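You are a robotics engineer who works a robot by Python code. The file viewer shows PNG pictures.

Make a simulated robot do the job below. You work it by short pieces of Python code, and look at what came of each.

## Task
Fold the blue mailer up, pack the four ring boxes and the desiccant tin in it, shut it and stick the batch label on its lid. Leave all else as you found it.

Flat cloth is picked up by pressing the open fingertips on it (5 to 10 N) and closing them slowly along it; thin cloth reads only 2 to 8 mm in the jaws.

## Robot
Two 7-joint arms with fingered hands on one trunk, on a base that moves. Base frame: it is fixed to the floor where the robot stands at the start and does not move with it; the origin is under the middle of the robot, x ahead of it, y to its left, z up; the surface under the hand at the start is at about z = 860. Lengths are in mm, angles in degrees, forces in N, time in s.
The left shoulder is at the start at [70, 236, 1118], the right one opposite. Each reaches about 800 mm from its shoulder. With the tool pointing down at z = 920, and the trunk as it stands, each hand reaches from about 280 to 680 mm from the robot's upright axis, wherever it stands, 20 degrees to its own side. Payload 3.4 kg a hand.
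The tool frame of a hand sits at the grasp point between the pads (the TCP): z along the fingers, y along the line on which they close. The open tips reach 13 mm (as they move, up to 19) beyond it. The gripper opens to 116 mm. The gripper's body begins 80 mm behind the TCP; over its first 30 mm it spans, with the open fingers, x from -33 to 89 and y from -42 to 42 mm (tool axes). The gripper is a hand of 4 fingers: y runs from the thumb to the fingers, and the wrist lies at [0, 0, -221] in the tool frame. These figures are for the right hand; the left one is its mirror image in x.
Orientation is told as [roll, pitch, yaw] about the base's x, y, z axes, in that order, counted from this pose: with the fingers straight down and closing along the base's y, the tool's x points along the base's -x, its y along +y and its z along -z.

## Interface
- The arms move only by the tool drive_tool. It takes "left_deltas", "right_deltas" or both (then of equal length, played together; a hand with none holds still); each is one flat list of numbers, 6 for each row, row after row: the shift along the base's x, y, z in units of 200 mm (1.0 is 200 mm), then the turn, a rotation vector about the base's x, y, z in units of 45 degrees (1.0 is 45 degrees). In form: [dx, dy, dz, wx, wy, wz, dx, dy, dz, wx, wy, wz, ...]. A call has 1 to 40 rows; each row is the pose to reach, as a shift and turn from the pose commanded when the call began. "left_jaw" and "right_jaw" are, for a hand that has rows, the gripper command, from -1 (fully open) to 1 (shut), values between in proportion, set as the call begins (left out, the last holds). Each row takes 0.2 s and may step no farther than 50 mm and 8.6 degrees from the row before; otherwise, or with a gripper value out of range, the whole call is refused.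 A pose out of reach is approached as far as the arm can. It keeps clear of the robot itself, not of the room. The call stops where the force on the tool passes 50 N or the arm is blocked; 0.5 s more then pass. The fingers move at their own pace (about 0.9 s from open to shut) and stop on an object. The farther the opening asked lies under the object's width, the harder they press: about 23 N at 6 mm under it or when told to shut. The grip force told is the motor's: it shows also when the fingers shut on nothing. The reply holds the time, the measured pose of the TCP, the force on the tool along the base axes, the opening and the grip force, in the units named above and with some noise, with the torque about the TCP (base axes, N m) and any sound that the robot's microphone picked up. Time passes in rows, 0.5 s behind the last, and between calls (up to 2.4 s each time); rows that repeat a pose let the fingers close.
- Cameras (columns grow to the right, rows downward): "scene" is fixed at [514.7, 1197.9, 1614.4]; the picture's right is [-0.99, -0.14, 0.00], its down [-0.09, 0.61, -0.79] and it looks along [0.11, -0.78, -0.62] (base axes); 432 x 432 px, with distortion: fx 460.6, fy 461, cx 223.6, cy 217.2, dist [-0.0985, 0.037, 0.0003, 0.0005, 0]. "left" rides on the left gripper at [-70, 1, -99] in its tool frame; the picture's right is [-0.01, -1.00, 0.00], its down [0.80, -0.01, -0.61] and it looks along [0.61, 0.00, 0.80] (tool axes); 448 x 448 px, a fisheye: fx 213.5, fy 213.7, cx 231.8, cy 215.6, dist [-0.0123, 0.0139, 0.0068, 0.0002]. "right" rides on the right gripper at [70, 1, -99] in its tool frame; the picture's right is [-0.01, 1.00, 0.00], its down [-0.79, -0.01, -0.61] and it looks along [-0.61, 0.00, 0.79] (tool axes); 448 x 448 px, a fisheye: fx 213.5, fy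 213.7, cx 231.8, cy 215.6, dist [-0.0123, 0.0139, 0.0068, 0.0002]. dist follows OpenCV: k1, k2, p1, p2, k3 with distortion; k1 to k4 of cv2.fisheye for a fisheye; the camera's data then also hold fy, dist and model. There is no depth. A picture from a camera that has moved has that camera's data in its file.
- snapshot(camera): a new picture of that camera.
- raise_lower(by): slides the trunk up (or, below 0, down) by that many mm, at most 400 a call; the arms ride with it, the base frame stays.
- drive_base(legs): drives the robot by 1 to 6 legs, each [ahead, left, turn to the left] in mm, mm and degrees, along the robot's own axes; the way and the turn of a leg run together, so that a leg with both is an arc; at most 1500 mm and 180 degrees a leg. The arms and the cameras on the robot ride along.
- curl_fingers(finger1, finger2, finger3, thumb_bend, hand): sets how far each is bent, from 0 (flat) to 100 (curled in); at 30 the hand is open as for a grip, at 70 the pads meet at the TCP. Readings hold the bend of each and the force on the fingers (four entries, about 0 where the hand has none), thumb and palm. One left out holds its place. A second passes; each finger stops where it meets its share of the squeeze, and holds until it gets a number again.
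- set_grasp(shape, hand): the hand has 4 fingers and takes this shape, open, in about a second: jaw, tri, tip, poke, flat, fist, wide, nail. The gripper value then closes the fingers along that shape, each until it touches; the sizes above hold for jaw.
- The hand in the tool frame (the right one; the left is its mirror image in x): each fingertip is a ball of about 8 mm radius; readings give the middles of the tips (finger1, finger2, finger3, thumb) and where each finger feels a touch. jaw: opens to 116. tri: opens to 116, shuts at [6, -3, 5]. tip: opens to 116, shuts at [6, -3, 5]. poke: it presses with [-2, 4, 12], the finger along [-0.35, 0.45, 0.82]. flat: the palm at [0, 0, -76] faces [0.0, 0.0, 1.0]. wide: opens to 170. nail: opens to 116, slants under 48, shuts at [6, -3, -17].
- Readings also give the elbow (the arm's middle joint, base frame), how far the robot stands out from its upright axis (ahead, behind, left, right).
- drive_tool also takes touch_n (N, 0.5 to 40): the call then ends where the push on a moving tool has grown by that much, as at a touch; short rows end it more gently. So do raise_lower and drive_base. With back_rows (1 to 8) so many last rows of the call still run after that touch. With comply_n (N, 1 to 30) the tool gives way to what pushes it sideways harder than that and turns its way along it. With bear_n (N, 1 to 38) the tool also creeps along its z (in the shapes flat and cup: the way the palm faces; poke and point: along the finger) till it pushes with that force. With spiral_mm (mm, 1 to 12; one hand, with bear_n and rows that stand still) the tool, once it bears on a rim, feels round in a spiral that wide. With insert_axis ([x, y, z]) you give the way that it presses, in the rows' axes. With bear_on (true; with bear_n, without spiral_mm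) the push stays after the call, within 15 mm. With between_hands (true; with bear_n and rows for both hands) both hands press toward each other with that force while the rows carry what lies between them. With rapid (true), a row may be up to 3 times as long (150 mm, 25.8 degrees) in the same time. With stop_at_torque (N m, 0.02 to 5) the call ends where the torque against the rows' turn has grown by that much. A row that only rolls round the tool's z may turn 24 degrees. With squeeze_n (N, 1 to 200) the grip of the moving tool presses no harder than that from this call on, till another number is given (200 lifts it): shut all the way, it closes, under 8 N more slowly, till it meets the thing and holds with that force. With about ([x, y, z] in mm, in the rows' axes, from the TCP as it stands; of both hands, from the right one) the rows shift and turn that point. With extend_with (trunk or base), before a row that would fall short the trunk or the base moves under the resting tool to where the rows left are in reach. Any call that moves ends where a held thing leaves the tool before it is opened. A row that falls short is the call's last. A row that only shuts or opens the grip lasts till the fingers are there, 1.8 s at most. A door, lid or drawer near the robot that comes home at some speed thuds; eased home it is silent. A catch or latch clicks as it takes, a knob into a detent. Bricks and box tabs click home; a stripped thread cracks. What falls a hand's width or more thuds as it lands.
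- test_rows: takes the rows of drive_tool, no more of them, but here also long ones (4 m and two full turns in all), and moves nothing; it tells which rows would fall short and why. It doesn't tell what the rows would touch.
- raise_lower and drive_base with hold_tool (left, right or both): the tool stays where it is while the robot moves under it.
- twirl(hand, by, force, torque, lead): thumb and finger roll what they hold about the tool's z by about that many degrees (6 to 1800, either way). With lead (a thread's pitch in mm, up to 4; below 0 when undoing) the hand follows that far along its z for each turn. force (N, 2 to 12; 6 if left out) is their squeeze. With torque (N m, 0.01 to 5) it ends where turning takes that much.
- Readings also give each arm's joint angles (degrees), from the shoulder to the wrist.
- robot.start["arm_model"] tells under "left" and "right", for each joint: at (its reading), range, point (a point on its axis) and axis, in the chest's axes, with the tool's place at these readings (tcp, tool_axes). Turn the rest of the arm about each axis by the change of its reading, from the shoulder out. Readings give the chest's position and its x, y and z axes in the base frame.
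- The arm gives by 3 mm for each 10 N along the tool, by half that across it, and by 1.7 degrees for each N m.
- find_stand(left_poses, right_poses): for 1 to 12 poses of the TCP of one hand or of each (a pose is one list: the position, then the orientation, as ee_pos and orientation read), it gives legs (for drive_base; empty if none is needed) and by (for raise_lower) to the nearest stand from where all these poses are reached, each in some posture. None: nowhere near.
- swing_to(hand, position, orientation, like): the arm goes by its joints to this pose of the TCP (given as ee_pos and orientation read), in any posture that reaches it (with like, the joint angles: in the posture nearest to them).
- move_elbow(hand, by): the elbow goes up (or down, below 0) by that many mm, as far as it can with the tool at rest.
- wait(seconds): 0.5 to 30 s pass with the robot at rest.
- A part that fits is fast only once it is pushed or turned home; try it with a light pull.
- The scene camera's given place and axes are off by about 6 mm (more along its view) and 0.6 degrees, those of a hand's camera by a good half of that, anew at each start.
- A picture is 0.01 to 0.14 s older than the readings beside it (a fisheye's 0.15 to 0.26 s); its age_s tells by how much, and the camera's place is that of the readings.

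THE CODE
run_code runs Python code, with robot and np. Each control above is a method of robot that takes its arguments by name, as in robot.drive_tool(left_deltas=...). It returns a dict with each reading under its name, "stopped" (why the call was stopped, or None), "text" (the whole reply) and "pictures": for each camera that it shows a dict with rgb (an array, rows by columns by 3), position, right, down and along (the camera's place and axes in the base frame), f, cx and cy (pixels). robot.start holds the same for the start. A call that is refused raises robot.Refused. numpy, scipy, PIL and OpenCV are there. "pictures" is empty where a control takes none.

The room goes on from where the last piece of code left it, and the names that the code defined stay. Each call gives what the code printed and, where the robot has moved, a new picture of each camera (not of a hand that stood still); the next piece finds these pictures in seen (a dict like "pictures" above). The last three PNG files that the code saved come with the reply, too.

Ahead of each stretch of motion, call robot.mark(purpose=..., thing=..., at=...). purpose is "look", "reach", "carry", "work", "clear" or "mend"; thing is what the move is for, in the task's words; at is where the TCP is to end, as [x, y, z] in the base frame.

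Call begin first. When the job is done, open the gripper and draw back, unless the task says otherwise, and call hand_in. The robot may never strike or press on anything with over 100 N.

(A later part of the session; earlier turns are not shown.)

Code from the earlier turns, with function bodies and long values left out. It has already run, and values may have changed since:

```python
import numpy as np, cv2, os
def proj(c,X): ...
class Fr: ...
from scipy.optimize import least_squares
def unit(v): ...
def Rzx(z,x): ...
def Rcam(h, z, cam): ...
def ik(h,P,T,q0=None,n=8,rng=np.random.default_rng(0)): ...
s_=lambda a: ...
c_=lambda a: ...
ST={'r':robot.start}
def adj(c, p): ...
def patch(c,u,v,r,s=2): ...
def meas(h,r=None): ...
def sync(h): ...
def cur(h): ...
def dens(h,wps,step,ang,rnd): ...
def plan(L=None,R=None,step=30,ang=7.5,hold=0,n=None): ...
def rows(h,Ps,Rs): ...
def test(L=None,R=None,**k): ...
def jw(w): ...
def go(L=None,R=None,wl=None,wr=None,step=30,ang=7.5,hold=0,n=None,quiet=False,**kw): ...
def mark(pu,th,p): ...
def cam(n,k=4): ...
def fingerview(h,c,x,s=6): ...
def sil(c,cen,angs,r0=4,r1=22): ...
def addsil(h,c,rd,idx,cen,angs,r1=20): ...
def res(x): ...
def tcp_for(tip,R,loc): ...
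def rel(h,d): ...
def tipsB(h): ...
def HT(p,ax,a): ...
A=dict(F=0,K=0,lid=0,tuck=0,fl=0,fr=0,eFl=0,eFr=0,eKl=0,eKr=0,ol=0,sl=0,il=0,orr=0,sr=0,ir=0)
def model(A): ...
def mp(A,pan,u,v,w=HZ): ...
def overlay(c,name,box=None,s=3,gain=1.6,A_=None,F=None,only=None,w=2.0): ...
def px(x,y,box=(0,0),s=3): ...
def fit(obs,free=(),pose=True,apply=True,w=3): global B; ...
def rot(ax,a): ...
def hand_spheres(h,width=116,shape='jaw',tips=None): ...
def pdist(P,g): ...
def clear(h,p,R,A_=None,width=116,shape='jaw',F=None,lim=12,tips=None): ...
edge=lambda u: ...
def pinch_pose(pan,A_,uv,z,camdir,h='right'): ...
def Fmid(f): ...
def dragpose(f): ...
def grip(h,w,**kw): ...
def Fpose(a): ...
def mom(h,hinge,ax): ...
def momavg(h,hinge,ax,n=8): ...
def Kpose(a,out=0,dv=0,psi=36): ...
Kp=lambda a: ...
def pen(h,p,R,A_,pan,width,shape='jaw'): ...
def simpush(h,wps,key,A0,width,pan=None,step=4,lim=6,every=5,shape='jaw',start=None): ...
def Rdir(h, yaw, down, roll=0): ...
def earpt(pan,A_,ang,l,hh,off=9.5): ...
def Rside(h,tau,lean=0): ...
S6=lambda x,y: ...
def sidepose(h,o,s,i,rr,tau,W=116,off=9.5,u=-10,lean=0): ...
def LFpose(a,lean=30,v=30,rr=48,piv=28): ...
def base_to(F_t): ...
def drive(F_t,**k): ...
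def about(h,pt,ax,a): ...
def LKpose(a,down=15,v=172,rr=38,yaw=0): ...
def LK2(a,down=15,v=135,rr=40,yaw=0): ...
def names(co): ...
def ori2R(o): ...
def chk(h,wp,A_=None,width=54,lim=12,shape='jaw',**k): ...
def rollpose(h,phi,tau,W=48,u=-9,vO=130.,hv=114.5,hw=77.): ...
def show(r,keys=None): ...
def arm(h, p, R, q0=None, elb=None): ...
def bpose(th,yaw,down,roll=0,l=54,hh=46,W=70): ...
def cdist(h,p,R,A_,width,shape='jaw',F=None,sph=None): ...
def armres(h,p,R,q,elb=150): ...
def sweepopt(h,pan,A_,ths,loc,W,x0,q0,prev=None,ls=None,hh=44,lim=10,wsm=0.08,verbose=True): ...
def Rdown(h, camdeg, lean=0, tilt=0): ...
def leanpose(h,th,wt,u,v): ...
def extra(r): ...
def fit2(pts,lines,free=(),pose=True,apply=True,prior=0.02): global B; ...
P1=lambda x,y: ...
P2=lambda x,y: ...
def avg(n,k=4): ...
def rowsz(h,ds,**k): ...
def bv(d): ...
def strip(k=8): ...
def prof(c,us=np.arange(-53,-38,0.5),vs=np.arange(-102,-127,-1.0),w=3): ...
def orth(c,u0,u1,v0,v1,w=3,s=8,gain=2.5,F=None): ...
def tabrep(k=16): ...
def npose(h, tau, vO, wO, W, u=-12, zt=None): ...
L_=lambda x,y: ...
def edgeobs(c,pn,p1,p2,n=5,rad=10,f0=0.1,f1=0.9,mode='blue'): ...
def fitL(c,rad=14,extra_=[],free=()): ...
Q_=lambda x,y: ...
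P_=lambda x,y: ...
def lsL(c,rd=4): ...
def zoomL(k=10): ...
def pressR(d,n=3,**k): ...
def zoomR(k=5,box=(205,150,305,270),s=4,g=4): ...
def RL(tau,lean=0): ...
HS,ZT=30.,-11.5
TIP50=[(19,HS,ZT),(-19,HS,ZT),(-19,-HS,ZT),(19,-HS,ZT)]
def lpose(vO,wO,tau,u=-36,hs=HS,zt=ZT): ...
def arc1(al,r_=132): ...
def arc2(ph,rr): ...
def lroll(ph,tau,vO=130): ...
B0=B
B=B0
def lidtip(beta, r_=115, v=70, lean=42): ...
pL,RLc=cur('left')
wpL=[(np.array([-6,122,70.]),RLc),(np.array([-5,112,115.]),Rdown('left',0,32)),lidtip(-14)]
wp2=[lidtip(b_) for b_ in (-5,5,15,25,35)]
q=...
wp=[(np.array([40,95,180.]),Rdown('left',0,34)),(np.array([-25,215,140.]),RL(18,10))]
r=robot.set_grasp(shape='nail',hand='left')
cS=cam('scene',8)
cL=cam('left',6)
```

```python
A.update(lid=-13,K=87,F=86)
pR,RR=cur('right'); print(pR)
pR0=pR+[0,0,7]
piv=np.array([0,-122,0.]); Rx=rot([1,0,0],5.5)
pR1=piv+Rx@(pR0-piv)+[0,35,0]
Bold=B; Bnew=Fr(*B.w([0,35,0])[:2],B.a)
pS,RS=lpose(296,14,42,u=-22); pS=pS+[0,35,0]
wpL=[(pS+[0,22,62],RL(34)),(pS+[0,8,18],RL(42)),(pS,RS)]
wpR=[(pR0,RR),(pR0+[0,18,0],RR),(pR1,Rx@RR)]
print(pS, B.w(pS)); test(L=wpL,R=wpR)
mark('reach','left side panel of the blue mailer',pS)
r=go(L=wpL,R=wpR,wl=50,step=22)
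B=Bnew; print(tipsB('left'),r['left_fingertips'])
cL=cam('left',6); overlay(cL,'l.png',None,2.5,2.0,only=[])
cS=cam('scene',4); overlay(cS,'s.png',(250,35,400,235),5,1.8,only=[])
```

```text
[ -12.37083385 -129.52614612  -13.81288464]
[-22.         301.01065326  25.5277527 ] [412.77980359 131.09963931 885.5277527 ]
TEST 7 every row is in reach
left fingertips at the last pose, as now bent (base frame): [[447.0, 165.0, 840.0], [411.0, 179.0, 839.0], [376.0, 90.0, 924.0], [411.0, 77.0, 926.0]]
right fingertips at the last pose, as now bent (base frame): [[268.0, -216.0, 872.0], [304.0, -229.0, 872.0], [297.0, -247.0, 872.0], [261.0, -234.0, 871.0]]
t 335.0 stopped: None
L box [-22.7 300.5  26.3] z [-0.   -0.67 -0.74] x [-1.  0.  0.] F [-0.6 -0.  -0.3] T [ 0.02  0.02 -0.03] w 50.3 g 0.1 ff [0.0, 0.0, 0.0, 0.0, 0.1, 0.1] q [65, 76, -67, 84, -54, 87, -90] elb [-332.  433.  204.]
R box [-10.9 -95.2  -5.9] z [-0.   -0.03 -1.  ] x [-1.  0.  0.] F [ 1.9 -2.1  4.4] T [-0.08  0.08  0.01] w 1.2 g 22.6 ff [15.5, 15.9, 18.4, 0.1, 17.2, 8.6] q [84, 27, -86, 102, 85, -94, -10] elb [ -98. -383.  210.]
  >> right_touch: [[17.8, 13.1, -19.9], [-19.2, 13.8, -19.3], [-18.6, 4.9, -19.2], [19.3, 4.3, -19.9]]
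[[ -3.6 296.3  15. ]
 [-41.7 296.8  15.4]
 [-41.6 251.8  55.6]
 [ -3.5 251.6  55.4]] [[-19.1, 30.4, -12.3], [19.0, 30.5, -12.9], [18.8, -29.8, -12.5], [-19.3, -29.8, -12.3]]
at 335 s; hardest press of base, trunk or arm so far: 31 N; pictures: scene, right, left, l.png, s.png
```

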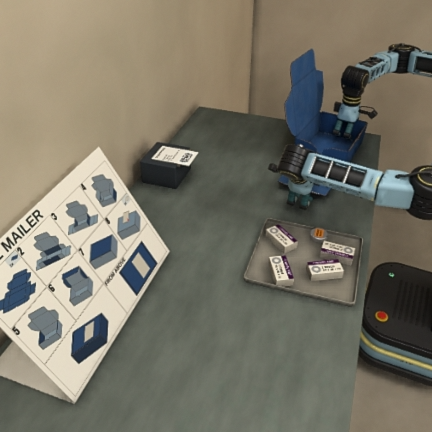

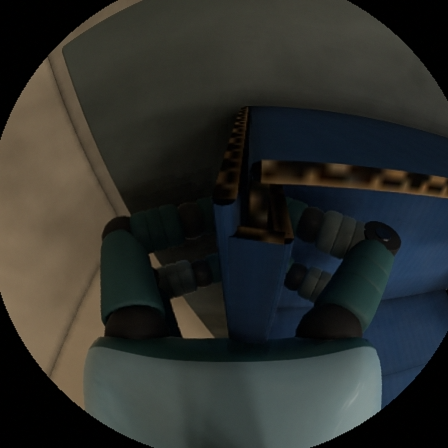

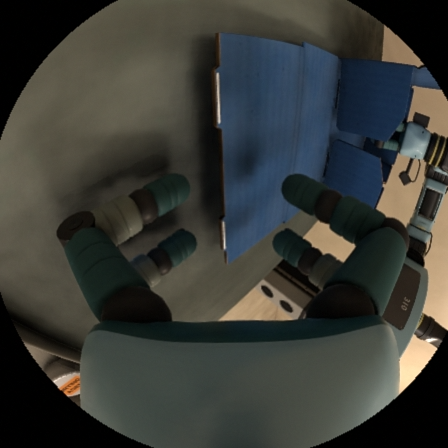

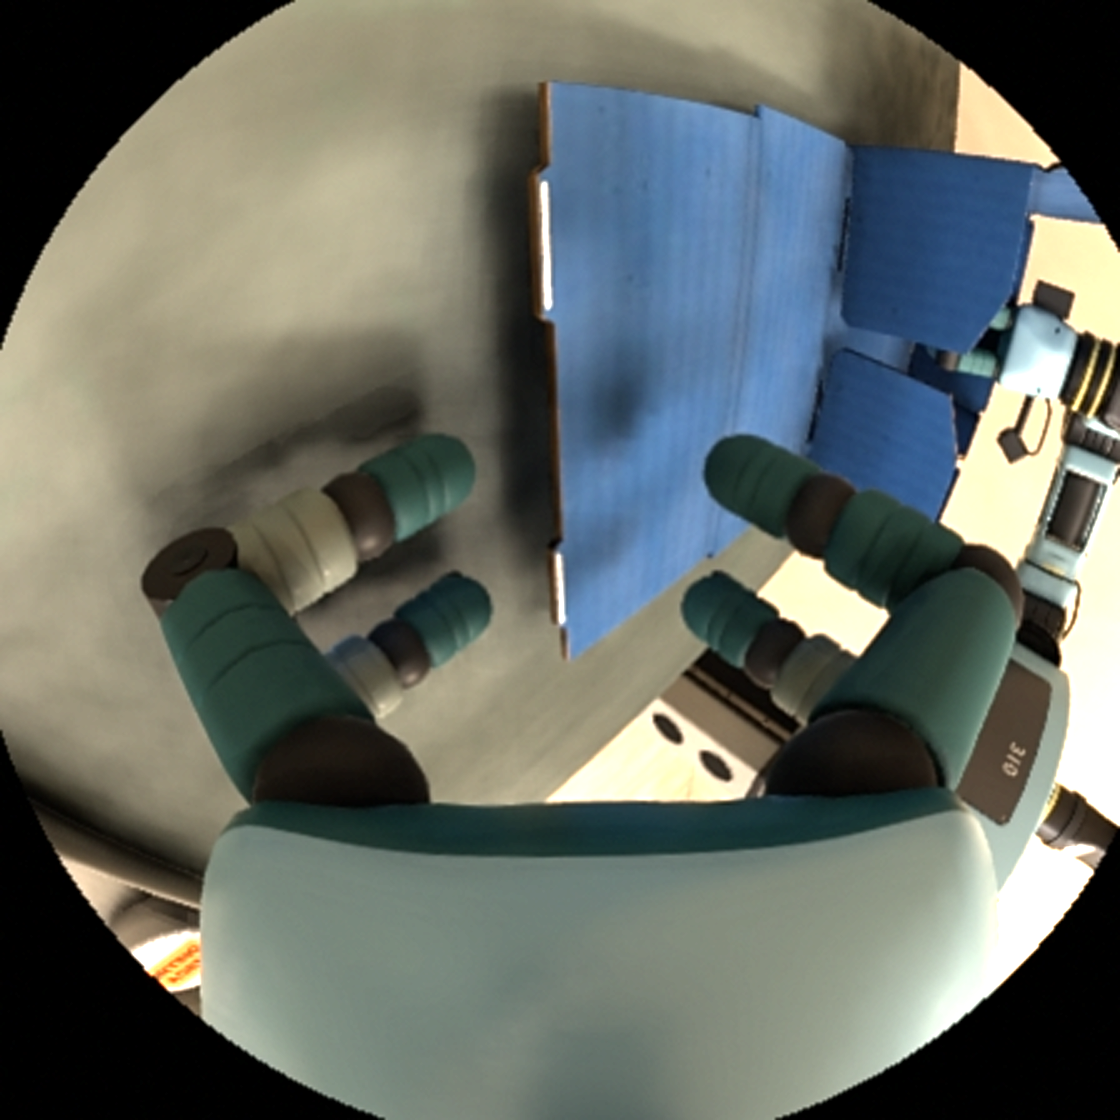

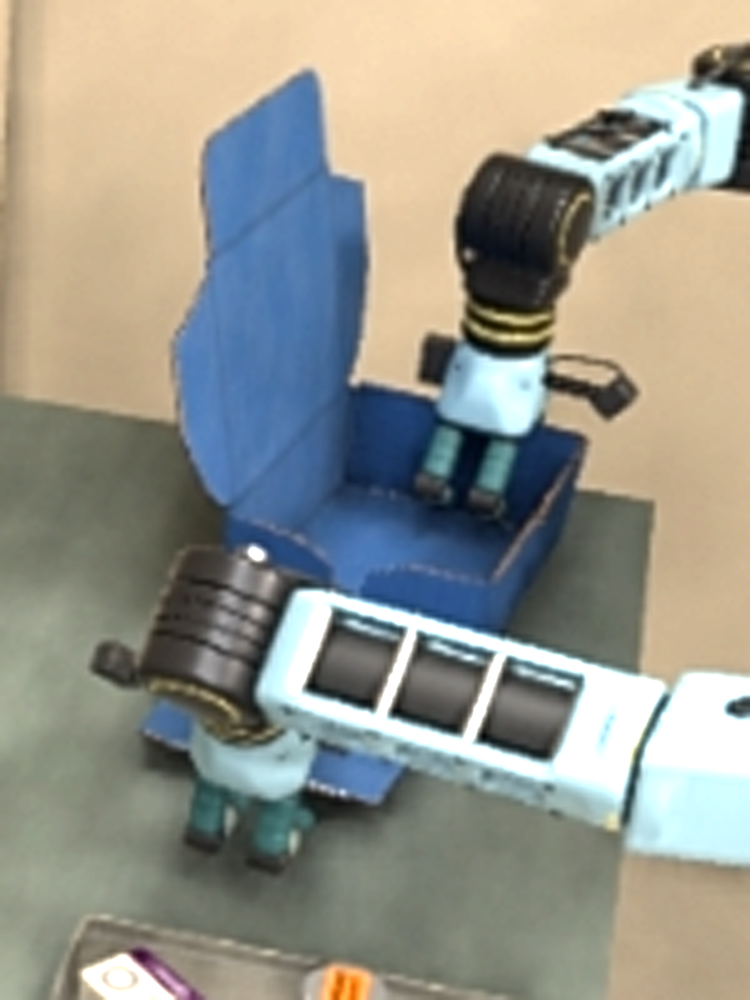

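```python
Q_=lambda x,y: px(x,y,(0,0),2.5)
obs=[(cL,(72,272,3),Q_(551,83)),(cL,(-72,272,3),Q_(571,657)),(cL,(78,194,3),Q_(760,104)),(cL,(-78,194,3),Q_(711,556)),(cL,(78,120.5,3),Q_(849,145)),
(cS,(72,272,3),px(143,733,(250,35),5)),(cS,(-72,272,3),px(381,799,(250,35),5))]
def f(x):
    F=Fr(*B.w([x[0],x[1],0])[:2],B.a+x[2]); Rx=rot([1,0,0],x[3])
    return np.concatenate([proj(c,F.w(piv+Rx@(np.array(p,float)-piv)))-uv for c,p,uv in obs])
s=least_squares(f,[0,0,0,5.],loss='soft_l1'); print(s.x.round(2),s.fun.round(1), 'edge underside',394*s_(s.x[3]))
```

```text
[ 1.12 -3.41  1.14  2.48] [-0.3 -0.7  0.2  0.5  0.5  2.1  1.6 -1.1 -1.6  0.3 -0.5  0.7  0.1  1.7] edge underside 17.017160022413556
at 335 s; hardest press of base, trunk or arm so far: 31 N; pictures: none, as the robot has not moved
```

```python
B=Fr(*B.w([0.5,-2.5,0])[:2],B.a+0.6)
pR,RR=cur('right'); Rx=rot([1,0,0],3.3)
mark('work','blue mailer',piv+Rx@(pR-piv))
r=go(R=[(piv+Rx@(pR-piv),Rx@RR)],n=2)
cL=cam('left',6); overlay(cL,'l.png',None,2.5,2.0,only=[])
for t_ in (4,5,6): print(t_,[(proj(cL,B.w(piv+rot([1,0,0],t_)@(np.array(p,float)-piv)))*2.5+1.25).round() for p in ((72,272,3),(-72,272,3))])
```

```text
t 335.8 stopped: None
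L box [-20.6 268.5  26.8] z [-0.01 -0.67 -0.74] x [-1.    0.01  0.  ] F [-0.1 -0.   0.1] T [-0.01  0.04  0.  ] w 50.3 g 0.1 ff [0.1, 0.1, 0.0, 0.0, 0.0, 0.1] q [65, 76, -67, 84, -54, 87, -90] elb [-328.  404.  204.]
R box [ -12.7 -127.    -6.4] z [-0.    0.03 -1.  ] x [-1.    0.01  0.  ] F [-0.2 -1.8  6.3] T [-0.03  0.06 -0.03] w 1.2 g 22.7 ff [15.8, 16.0, 18.2, 0.0, 17.2, 9.0] q [83, 29, -85, 104, 85, -91, -11] elb [-106. -425.  204.]
  >> right_touch: [[18.2, 13.2, -18.1], [-19.2, 13.4, -19.3], [-18.4, 5.6, -20.5], [19.2, 4.3, -19.9]]
4 [array([594.,  61.]), array([593., 674.])]
5 [array([628.,  55.]), array([612., 687.])]
6 [array([666.,  50.]), array([631., 700.])]
at 336 s; hardest press of base, trunk or arm so far: 31 N; pictures: scene, right, l.png
```

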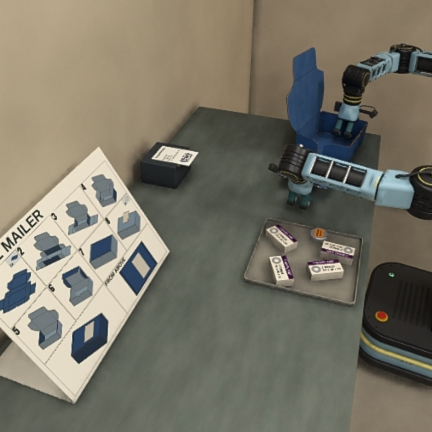

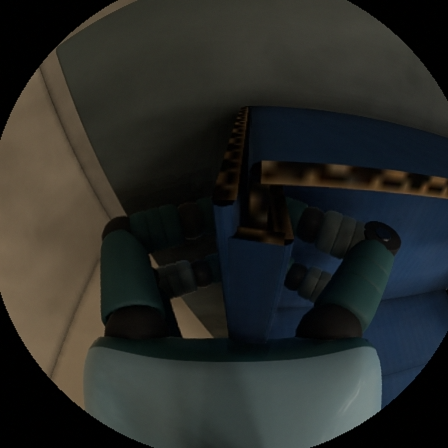

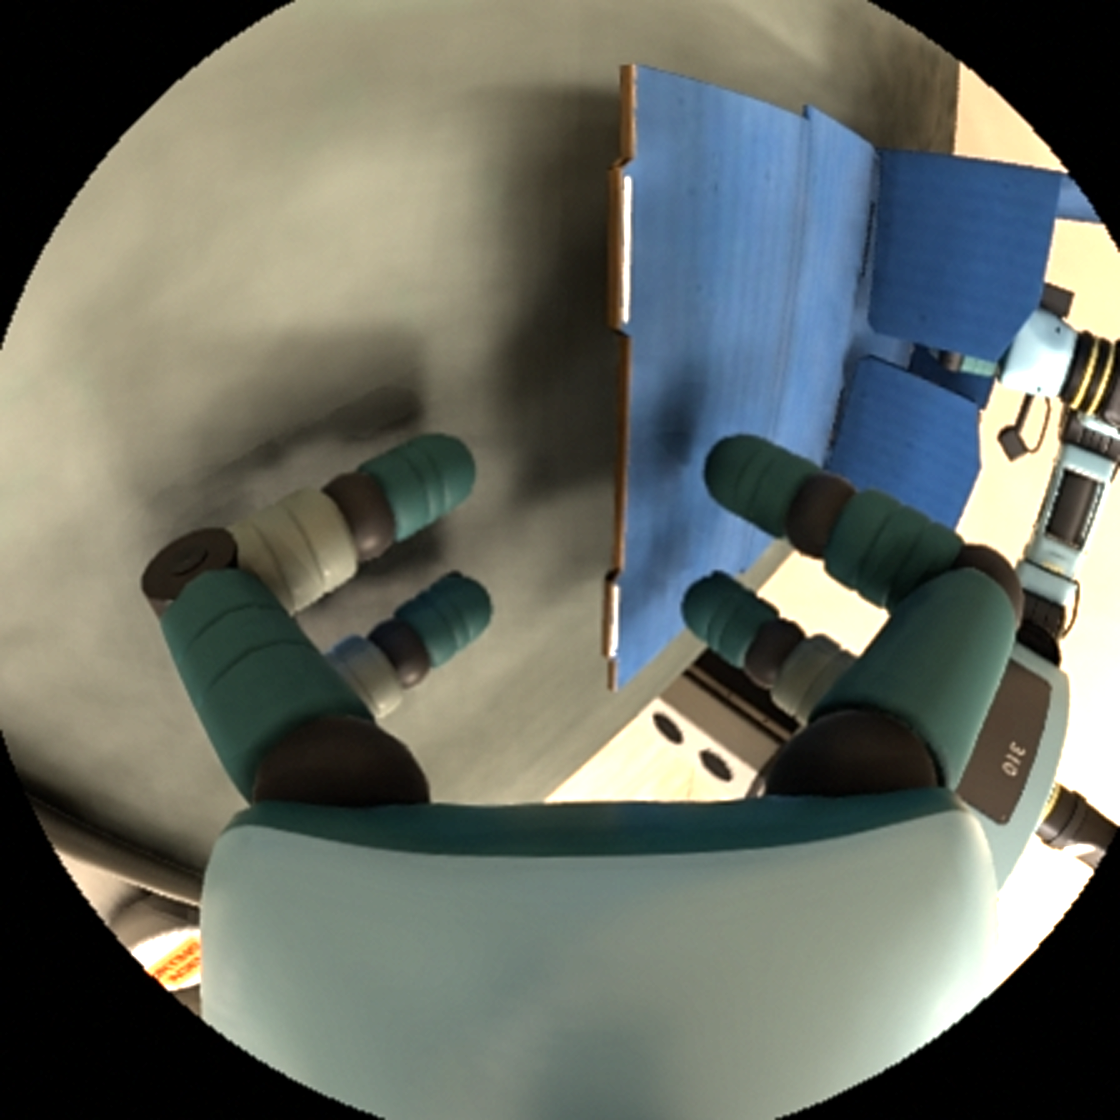

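```python
UL=-20
mark('work','left side panel of the blue mailer',lpose(*arc1(85),26,u=UL)[0])
r=go(L=[lpose(250,16,42,u=UL)],step=16,quiet=True)
pR,RR=cur('right'); Rx=rot([1,0,0],-8.8); pRf=piv+Rx@(pR-piv)+[0,0,-9]
print(pR,pRf)
r=go(L=[lpose(249,30,40,u=UL),lpose(*arc1(22),36,u=UL),lpose(*arc1(36),33,u=UL)],R=[(pR+[0,0,-6],RR),(pRf,Rx@RR)],step=9,ang=2)
cL=cam('left',4); overlay(cL,'l.png',None,2.5,2.0,only=[])
cS=cam('scene',4); overlay(cS,'s.png',(250,35,400,235),5,1.8,only=[])
```

```text
[ -13.48446017 -126.27716607   -7.85285892] [ -13.48446017 -127.42819309  -16.10607223]
t 339.9 stopped: None
L box [-20.5 201.9  78.4] z [ 0.   -0.54 -0.84] x [-1.  0. -0.] F [-0.4 -0.3 -1.4] T [-0.05 -0.02  0.  ] w 50.1 g 0.2 ff [0.6, 0.4, 0.0, 0.0, 0.1, 0.0] q [72, 73, -63, 99, -63, 88, -68] elb [-311.  400.  216.]
R box [ -14.  -126.8   -5.8] z [ 0.   -0.1  -0.99] x [-1.    0.01 -0.  ] F [-0.2 -5.  28. ] T [ 0.58  0.16 -0.03] w 1.5 g 22.7 ff [18.9, 18.5, 21.5, 0.0, 17.9, 20.9] q [85, 24, -88, 99, 84, -97, -10] elb [ -93. -400.  212.]
  >> left_touch: [[-18.8, 22.7, -14.0], [18.6, 22.9, -14.2], -, -]
  >> right_touch: [[17.7, 14.3, -19.7], [-19.1, 14.1, -19.2], [-17.7, 4.2, -19.6], [18.7, 4.2, -19.6]]
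at 340 s; hardest press of base, trunk or arm so far: 31 N; pictures: scene, right, left, l.png, s.png
```

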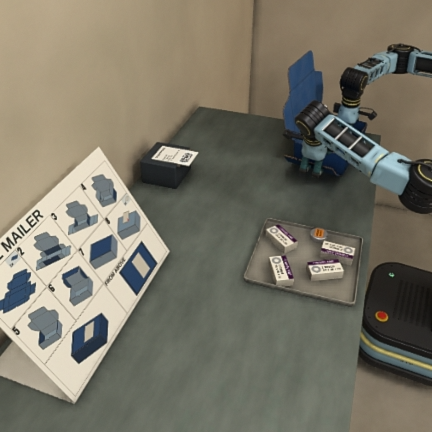

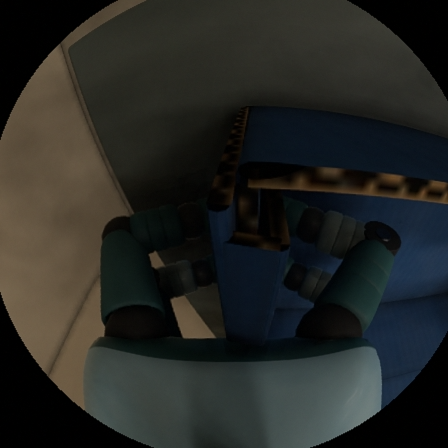

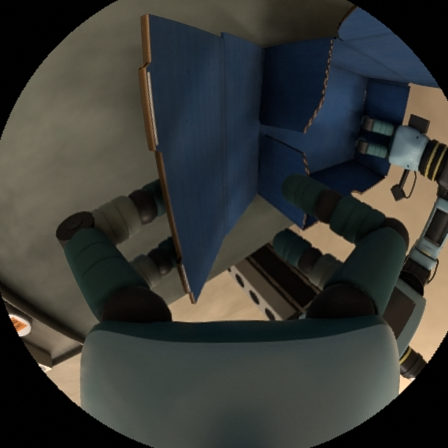

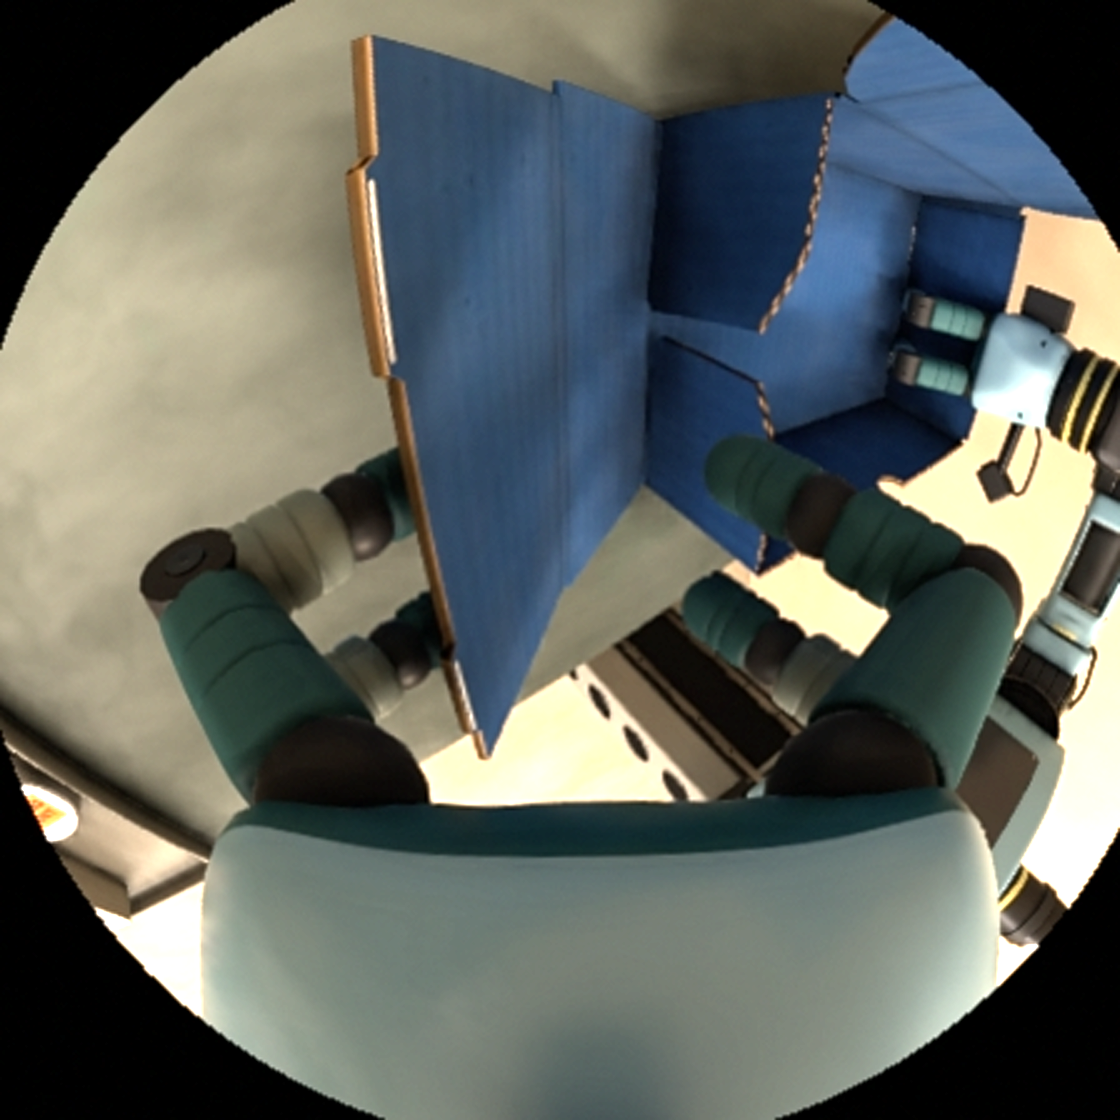

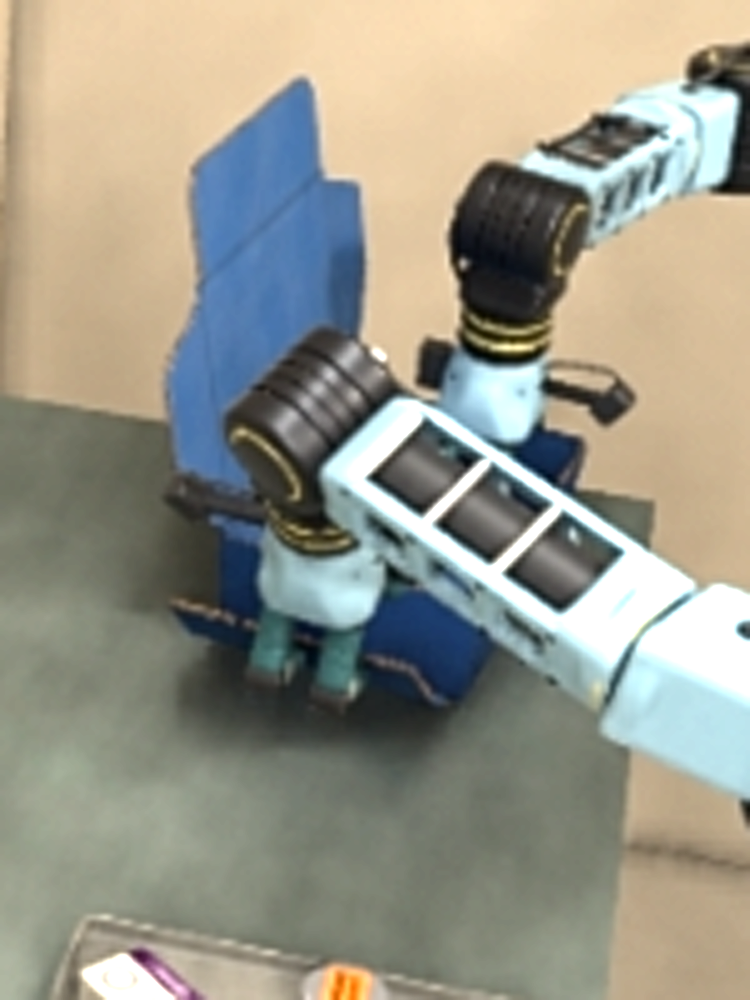

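```python
A.update(ol=36,sl=0,il=0)
pts=[(cL,'il',(72,272,3),Q_(374,37)),(cL,'il',(-72,272,3),Q_(490,755)),(cL,'ol',(78,194,3),Q_(556,80)),(cL,'ol',(-78,194,3),Q_(568,586)),(cL,'ol',(78,120.5,3),Q_(658,121)),(cL,'ol',(-78,120.5,3),Q_(645,485)),
(cL,'base',(75.5,-113,3),Q_(920,196)),(cL,'base',(-75.5,-113,3),Q_(886,398)),(cL,'K',(150.5,117.5,1.5),Q_(836,94)),(cL,'F',(-150.5,117.5,1.5),Q_(760,571))]
fit2(pts,[],free=('ol','il','F','K')); print(B.o,B.a)
r=go(L=[lpose(*arc1(a_),t_,u=UL) for a_,t_ in ((50,30),(64,28),(77,26),(88,25))],step=15,ang=3)
cL=cam('left',4); overlay(cL,'l.png',None,2.5,2.0,only=[])
```

```text
fit [ 1.  -0.1  0.4] {'ol': 29.3, 'il': 14.2, 'F': 86.9, 'K': 84.1} res [-0.  -0.3 -0.2  0.   0.2  2.5  0.1 -2.4 -0.2  0.3 -0.4 -0.  -1.4 -0.2 -2.2 -0.4 -0.5  0.   1.1  0.3]
[ 337.18576206 -127.73916719  860.        ] -20.309124795474375
t 342.1 stopped: None
L box [-20.1 102.5 134.9] z [ 0.   -0.42 -0.91] x [-1.   -0.01 -0.  ] F [-0.3  0.8 -0.5] T [ 0.02 -0.02  0.01] w 50.4 g 0.0 ff [0.4, 0.5, 0.0, 0.0, 0.0, 0.0] q [84, 59, -65, 106, -70, 92, -43] elb [-249.  371.  227.]
R box [ -15.9 -126.4   -5.7] z [ 0.   -0.1  -0.99] x [-1.    0.02 -0.  ] F [ 0.3 -4.6 26.6] T [ 0.59  0.17 -0.07] w 1.5 g 23.1 ff [19.1, 18.5, 21.1, 0.0, 17.9, 21.0] q [85, 24, -88, 99, 84, -97, -10] elb [-102. -397.  211.]
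  >> left_touch: [[-18.2, 23.2, -8.7], [18.8, 24.5, -8.0], -, -]
  >> right_touch: [[19.1, 15.0, -20.2], [-18.9, 14.3, -18.1], [-18.0, 5.6, -19.8], [18.9, 3.9, -19.8]]
at 342 s; hardest press of base, trunk or arm so far: 31 N; pictures: scene, left, l.png
```

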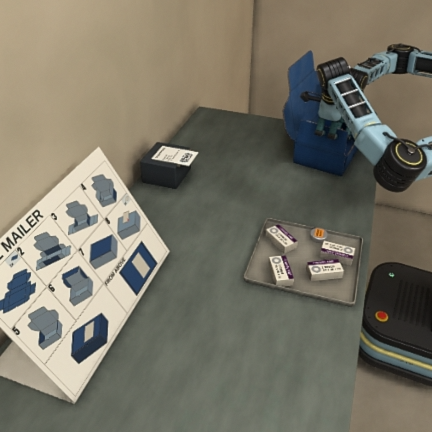

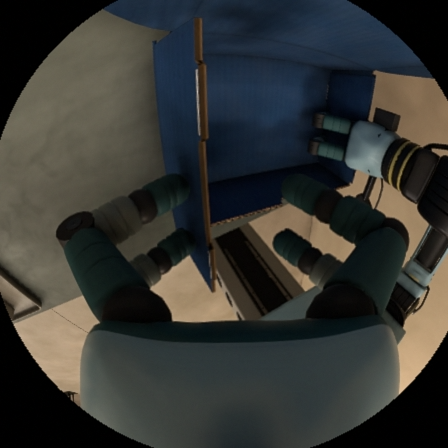

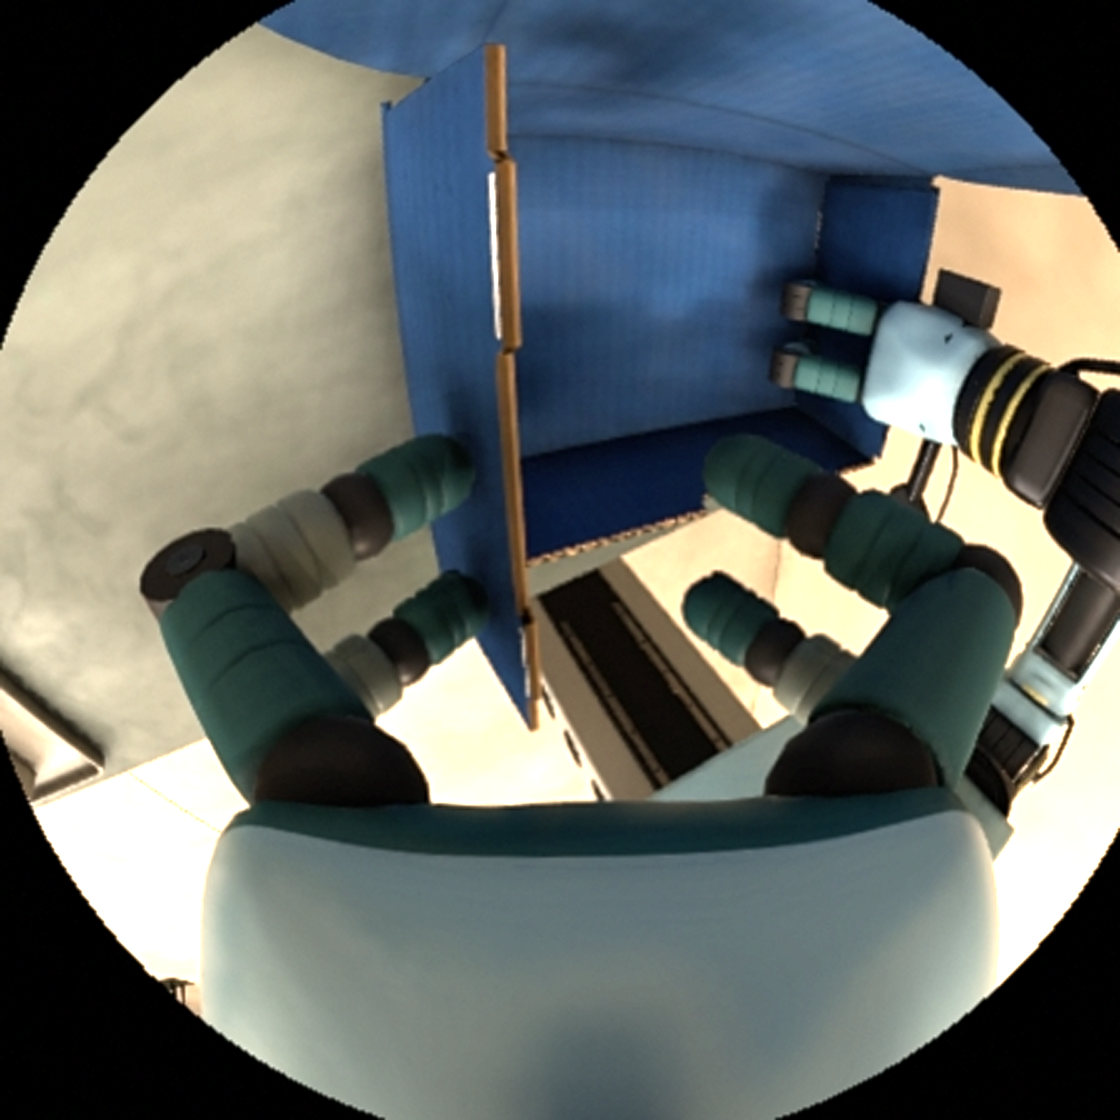

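```python
A.update(ol=78,sl=10,il=10)
pts=[(cL,'il',(72,272,1.5),Q_(494,44)),(cL,'il',(-72,272,1.5),Q_(534,728)),(cL,'ol',(78,194,0),Q_(383,104))]
def fitsl(pts,lines=[]):
    def f(x):
        a=dict(A,ol=x[0],sl=x[1]*0.45,il=x[1]*0.55); return np.concatenate([proj(c,B.w(mp(a,pn,*p)))-uv for c,pn,p,uv in pts])
    s=least_squares(f,[A['ol'],A['sl']+A['il']]); print(s.x.round(1),s.fun.round(1)); A.update(ol=s.x[0],sl=s.x[1]*.45,il=s.x[1]*.55)
fitsl(pts)
T_=model(A)[0]['il']; tp=tipsB('left'); print(tp,(tp-T_[:3,3])@T_[:3,:3]-[0,200.5,0])
```

```text
[82.2 11.7] [-0.1 -2.5  1.4  1.8 -0.6  0.7]
[[ -1.2 135.4 133.2]
 [-38.9 135.8 131.3]
 [-38.8  80.7 158.8]
 [ -0.7  80.8 158.7]] [[ -1.2         51.93267727  -6.78516532]
 [-38.9         50.00962272  -7.05323472]
 [-38.8         81.24259372  46.01993669]
 [ -0.7         81.13593798  45.92706821]]
at 342 s; hardest press of base, trunk or arm so far: 31 N; pictures: none, as the robot has not moved
```

```python
mark('work','left inner wall of the blue mailer',lpose(*arc2(102,54),15,u=UL)[0])
r=go(L=[lpose(*arc2(p_,rr_),t_,u=UL) for p_,rr_,t_ in ((15,53,25),(35,54,24),(55,54,22),(75,54,19),(90,54,17),(102,54,15))],step=13,ang=3)
cL=cam('left',4); overlay(cL,'l.png',None,2.5,2.0,only=[]); print(tipsB('left'))
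```

```text
t 344.5 stopped: None
L box [-18.8  29.3  72.9] z [ 0.   -0.26 -0.97] x [-1. -0. -0.] F [-0.3 -0.5  2.6] T [ 0.08  0.02 -0.01] w 50.2 g 0.1 ff [0.7, 1.1, 0.1, 0.1, 0.0, 0.1] q [85, 45, -75, 109, -82, 89, -30] elb [-194.  331.  220.]
R box [ -15.9 -126.5   -5.7] z [ 0.   -0.1  -0.99] x [-1.    0.02 -0.  ] F [ 1.  -2.  26.6] T [ 0.57  0.16 -0.02] w 1.5 g 22.8 ff [19.3, 19.0, 20.6, 0.0, 17.3, 21.0] q [85, 24, -88, 99, 84, -97, -10] elb [ -99. -397.  210.]
  >> left_touch: [[-18.1, 31.5, -3.0], [19.6, 30.0, -3.3], -, -]
  >> right_touch: [[17.9, 13.8, -19.9], [-19.4, 14.7, -18.7], [-18.5, 4.4, -20.2], [19.6, 3.7, -20.2]]
[[  0.3  61.9  77. ]
 [-38.3  61.6  76.7]
 [-37.7   3.7  92.6]
 [  0.4   3.7  92.5]]
at 344 s; hardest press of base, trunk or arm so far: 31 N; pictures: scene, left, l.png
```

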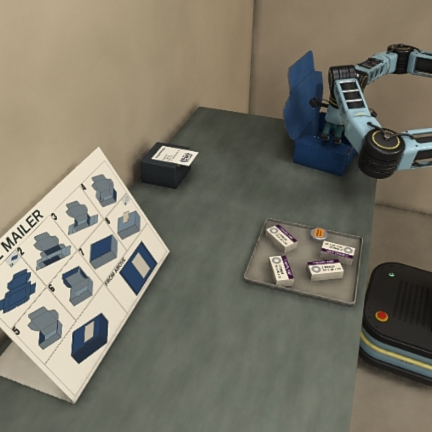

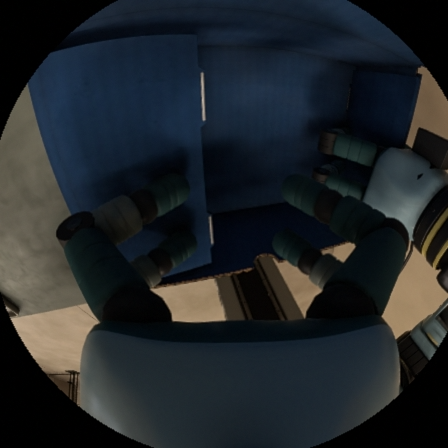

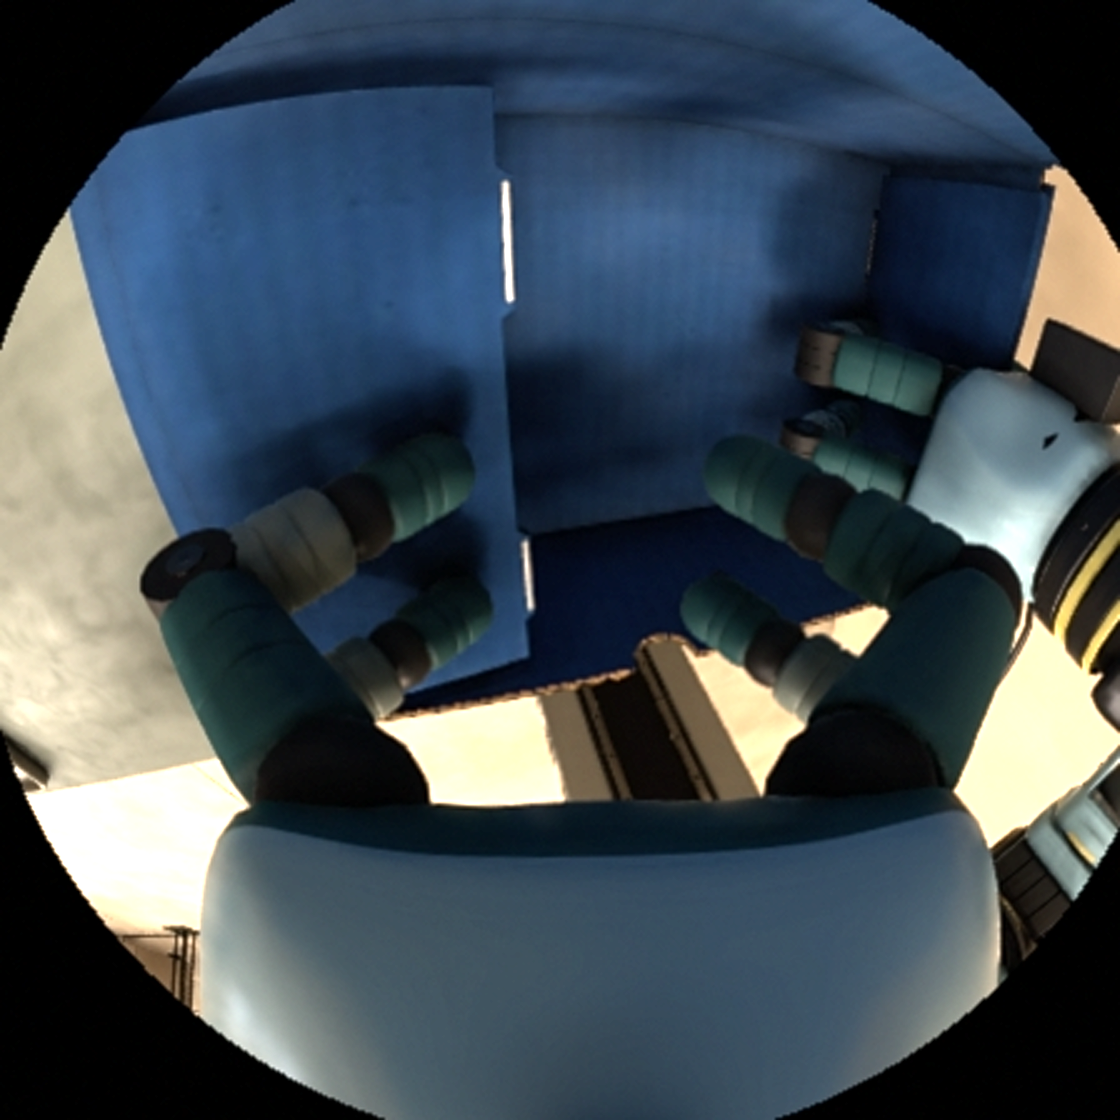

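```python
wp=[lpose(*arc2(78,55),22,u=UL),lpose(*arc2(48,56),32,u=UL),lpose(*arc2(18,57),43,u=UL),lpose(145,135,53,u=UL),lpose(182,128,60,u=UL),lpose(212,108,64,u=UL)]
test(L=wp+[lpose(215,70,66,u=UL),lpose(200,42,66,u=UL)])
mark('reach','left side wall of the blue mailer',lpose(200,42,66,u=UL)[0])
r=go(L=wp,step=24,ang=6)
cL=cam('left',6); overlay(cL,'l.png',None,2.5,2.0,only=[]); print(tipsB('left'))
```

```text
TEST 10 every row is in reach
left fingertips at the last pose, as now bent (base frame): [[406.0, 61.0, 902.0], [370.0, 74.0, 902.0], [362.0, 51.0, 957.0], [397.0, 38.0, 957.0]]
t 347.0 stopped: None
L box [-19.8 187.7 130.6] z [ 0.   -0.9  -0.44] x [-1.   -0.   -0.01] F [-0.9  0.4 -0.4] T [-0.04 -0.01  0.01] w 50.3 g 0.0 ff [0.0, 0.1, 0.1, 0.0, 0.0, 0.1] q [60, 75, -55, 90, -34, 85, -81] elb [-322.  401.  201.]
R box [ -15.9 -126.4   -5.8] z [ 0.   -0.1  -0.99] x [-1.    0.02 -0.01] F [ 0.3 -4.3 27.1] T [ 0.6   0.13 -0.03] w 1.5 g 22.8 ff [18.8, 18.5, 21.0, 0.0, 17.8, 21.5] q [85, 24, -87, 99, 84, -97, -10] elb [-100. -398.  209.]
  >> right_touch: [[18.0, 13.4, -20.8], [-18.9, 13.9, -18.7], [-17.8, 4.9, -19.9], [19.4, 4.5, -20.3]]
[[ -1.2 211.6 107.4]
 [-38.4 212.5 108.2]
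 [-38.7 186.  162.8]
 [ -0.6 185.8 162.9]]
at 347 s; hardest press of base, trunk or arm so far: 31 N; pictures: scene, left, l.png
```

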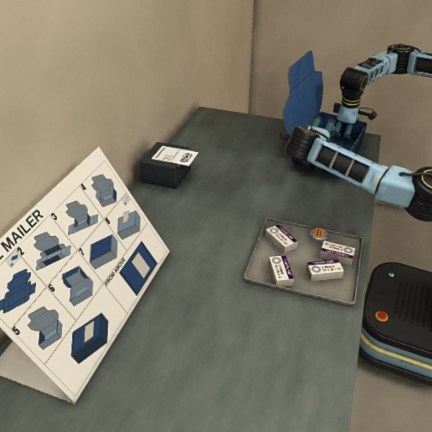

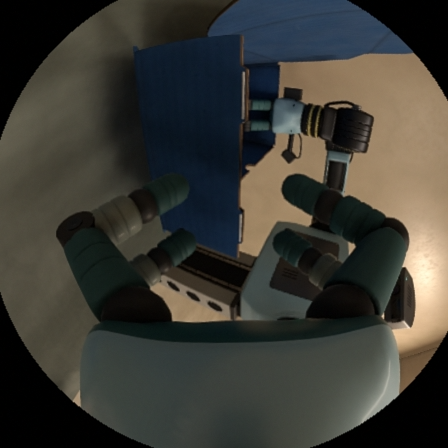

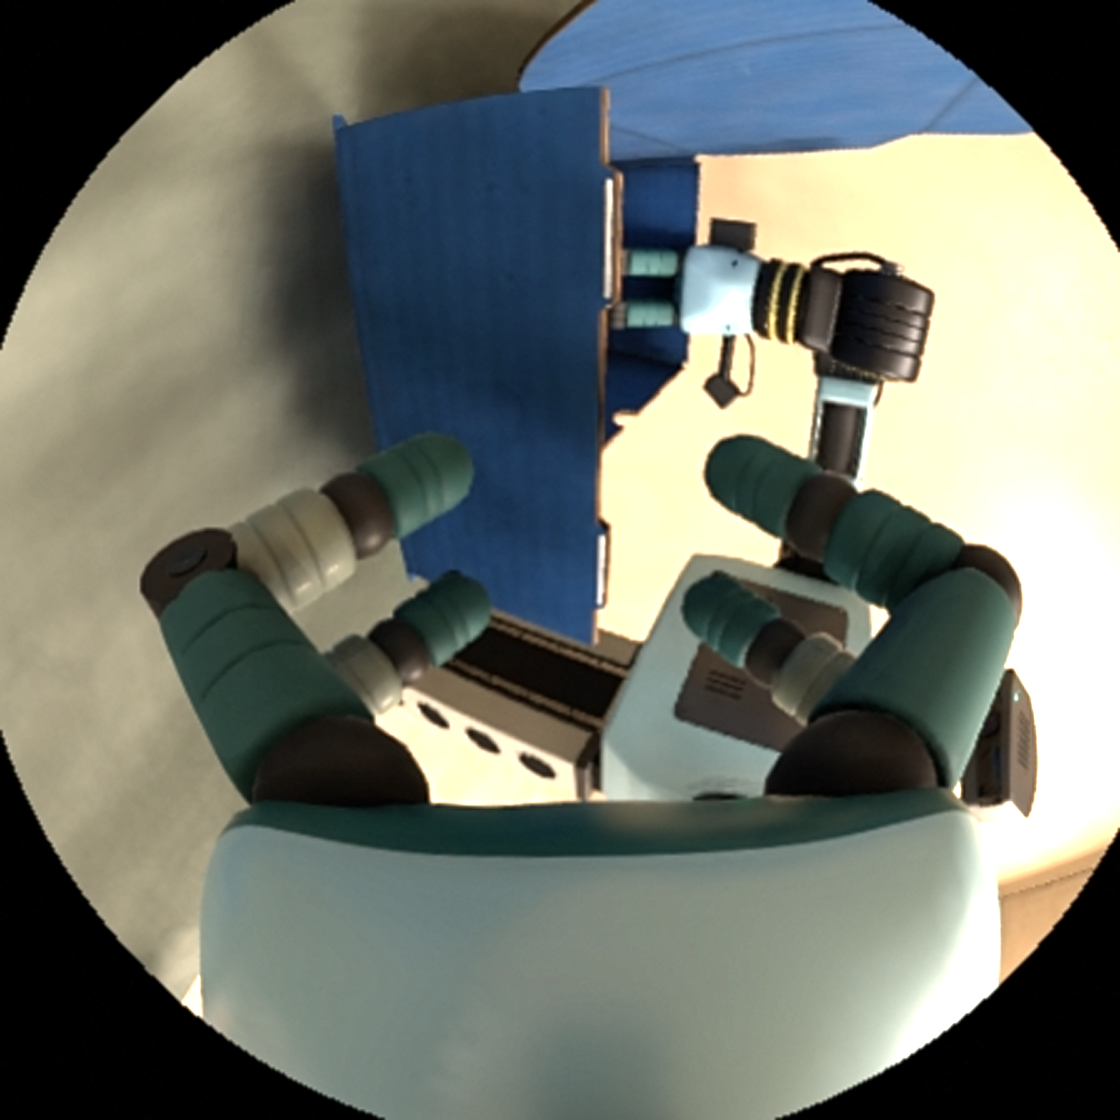

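```python
A.update(ol=47,sl=22,il=28)
fitsl([(cL,'il',(72,272,0),Q_(599,88)),(cL,'il',(-72,272,0),Q_(593,644)),(cL,'ol',(78,194,0),Q_(334,117)),(cL,'ol',(-78,194,0),Q_(408,579))])
print(mp(A,'il',0,200.5,0),mp(A,'il',0,272,0),mp(A,'ol',0,194,0))
def pt(ol,ph,rr):
    # I tip middle for outer angle ol, inner absolute angle ph (from upright), contact at rr
    a=dict(A,ol=ol,sl=(ph+90-ol)*.42,il=(ph+90-ol)*.58); return mp(a,'il',0,200.5+rr,-8)[1:],a
def lposeI(I_,tau): return lpose(I_[0]+2*HS*c_(tau),I_[1]-2*HS*s_(tau),tau,u=UL)
for ol,ph,rr,tau in ((48,12,44,62),(60,28,42,58),(72,44,40,54),(82,60,39,48),(89,75,38,41),(90,90,38,31),(90,105,40,21),(90,120,44,11),(90,135,52,2)):
    I_,a=pt(ol,ph,rr); p,R=lposeI(I_,tau); print(ol,ph,I_.round(),'O',round(I_[0]+60*c_(tau)),round(I_[1]-60*s_(tau)),clear('left',p,R,a,tips=TIP50,lim=8))
```

```text
[43.2 46.1] [ 0.5 -0.7  0.7  0.7 -0.8  1.8  0.1  0.2]
[  0.         178.46321274  57.60530961] [  0.         179.3292654  129.10006434] [  0.         175.13303444  50.6907669 ]
48 12 [172. 107.] O 200 54 [('il', 'tip2', -0.0)]
60 28 [147. 113.] O 178 62 [('il', 'tip2', -0.0)]
72 44 [121. 113.] O 157 65 [('ol', 'tip0', 5.3), ('sl', 'tip0', 5.8), ('il', 'tip2', -0.0)]
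82 60 [ 99. 108.] O 140 64 [('ol', 'tip0', 0.8), ('sl', 'tip0', 5.5), ('il', 'tip2', 0.0)]
89 75 [ 84. 100.] O 129 60 [('eFl', 'tip0', 3.0), ('eKl', 'tip1', 6.6), ('ol', 'tip0', -1.5), ('il', 'tip2', -0.0)]
90 90 [79. 90.] O 130 59 [('eFl', 'tip0', 3.4), ('eKl', 'tip1', 6.8), ('ol', 'tip0', -0.1), ('il', 'tip2', -0.0)]
90 105 [75. 78.] O 131 57 [('eFl', 'tip0', 4.4), ('eKl', 'tip1', 7.4), ('ol', 'tip0', 0.9), ('il', 'tip2', -0.0)]
90 120 [73. 65.] O 132 54 [('eFl', 'tip0', 5.0), ('eKl', 'tip1', 7.7), ('ol', 'tip0', 1.5), ('il', 'tip2', 0.0)]
90 135 [72. 49.] O 132 46 [('eFl', 'tip0', 5.0), ('eKl', 'tip1', 7.2), ('ol', 'tip0', 1.5), ('il', 'tip2', 0.0)]
at 347 s; hardest press of base, trunk or arm so far: 31 N; pictures: none, as the robot has not moved
```

```python
wp=[lposeI((199,138),64),lposeI((197,110),63)]+[lposeI(pt(ol,ph,rr)[0],tau) for ol,ph,rr,tau in ((43,0,43,62),(50,14,43,61),(60,28,42,58),(72,44,40,54),(82,60,39,48))]
wp+=[lpose(*lroll(ph,t_,129.3)[0],u=UL) for ph,t_ in ((78,38),(95,26),(112,16))]
mark('work','left inner wall of the blue mailer',wp[-1][0])
r=go(L=wp,step=13,ang=4)
cL=cam('left',6); overlay(cL,'l.png',None,2.5,2.5,only=[]); print(tipsB('left'))
```

```text
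t 351.7 stopped: None
L box [-20.3  98.9  53. ] z [-0.   -0.28 -0.96] x [-1.  0.  0.] F [0.6 2.8 4.4] T [-0.02 -0.02  0.05] w 50.1 g 0.1 ff [1.2, 1.1, 1.5, 0.0, 1.2, 0.1] q [79, 57, -72, 110, -82, 88, -40] elb [-239.  364.  210.]
R box [ -15.9 -126.3   -5.8] z [ 0.   -0.1  -0.99] x [-1.    0.02 -0.  ] F [ 0.8 -3.4 26.7] T [0.6  0.13 0.  ] w 1.5 g 22.5 ff [18.7, 18.6, 20.7, 0.0, 17.8, 22.0] q [85, 24, -88, 99, 84, -97, -10] elb [-102. -398.  213.]
  >> left_touch: [[-18.6, 24.3, -9.6], [19.5, 23.9, -10.0], [19.5, -30.6, -3.1], [-19.0, -30.2, -2.9]]
  >> right_touch: [[17.5, 13.9, -20.0], [-18.7, 14.2, -19.1], [-17.8, 5.3, -20.4], [18.6, 3.6, -19.7]]
[[ -1.7 132.2  55. ]
 [-38.9 132.1  56.3]
 [-39.1  73.9  73.4]
 [ -1.   73.8  73.2]]
at 352 s; hardest press of base, trunk or arm so far: 31 N; pictures: scene, left, l.png
```

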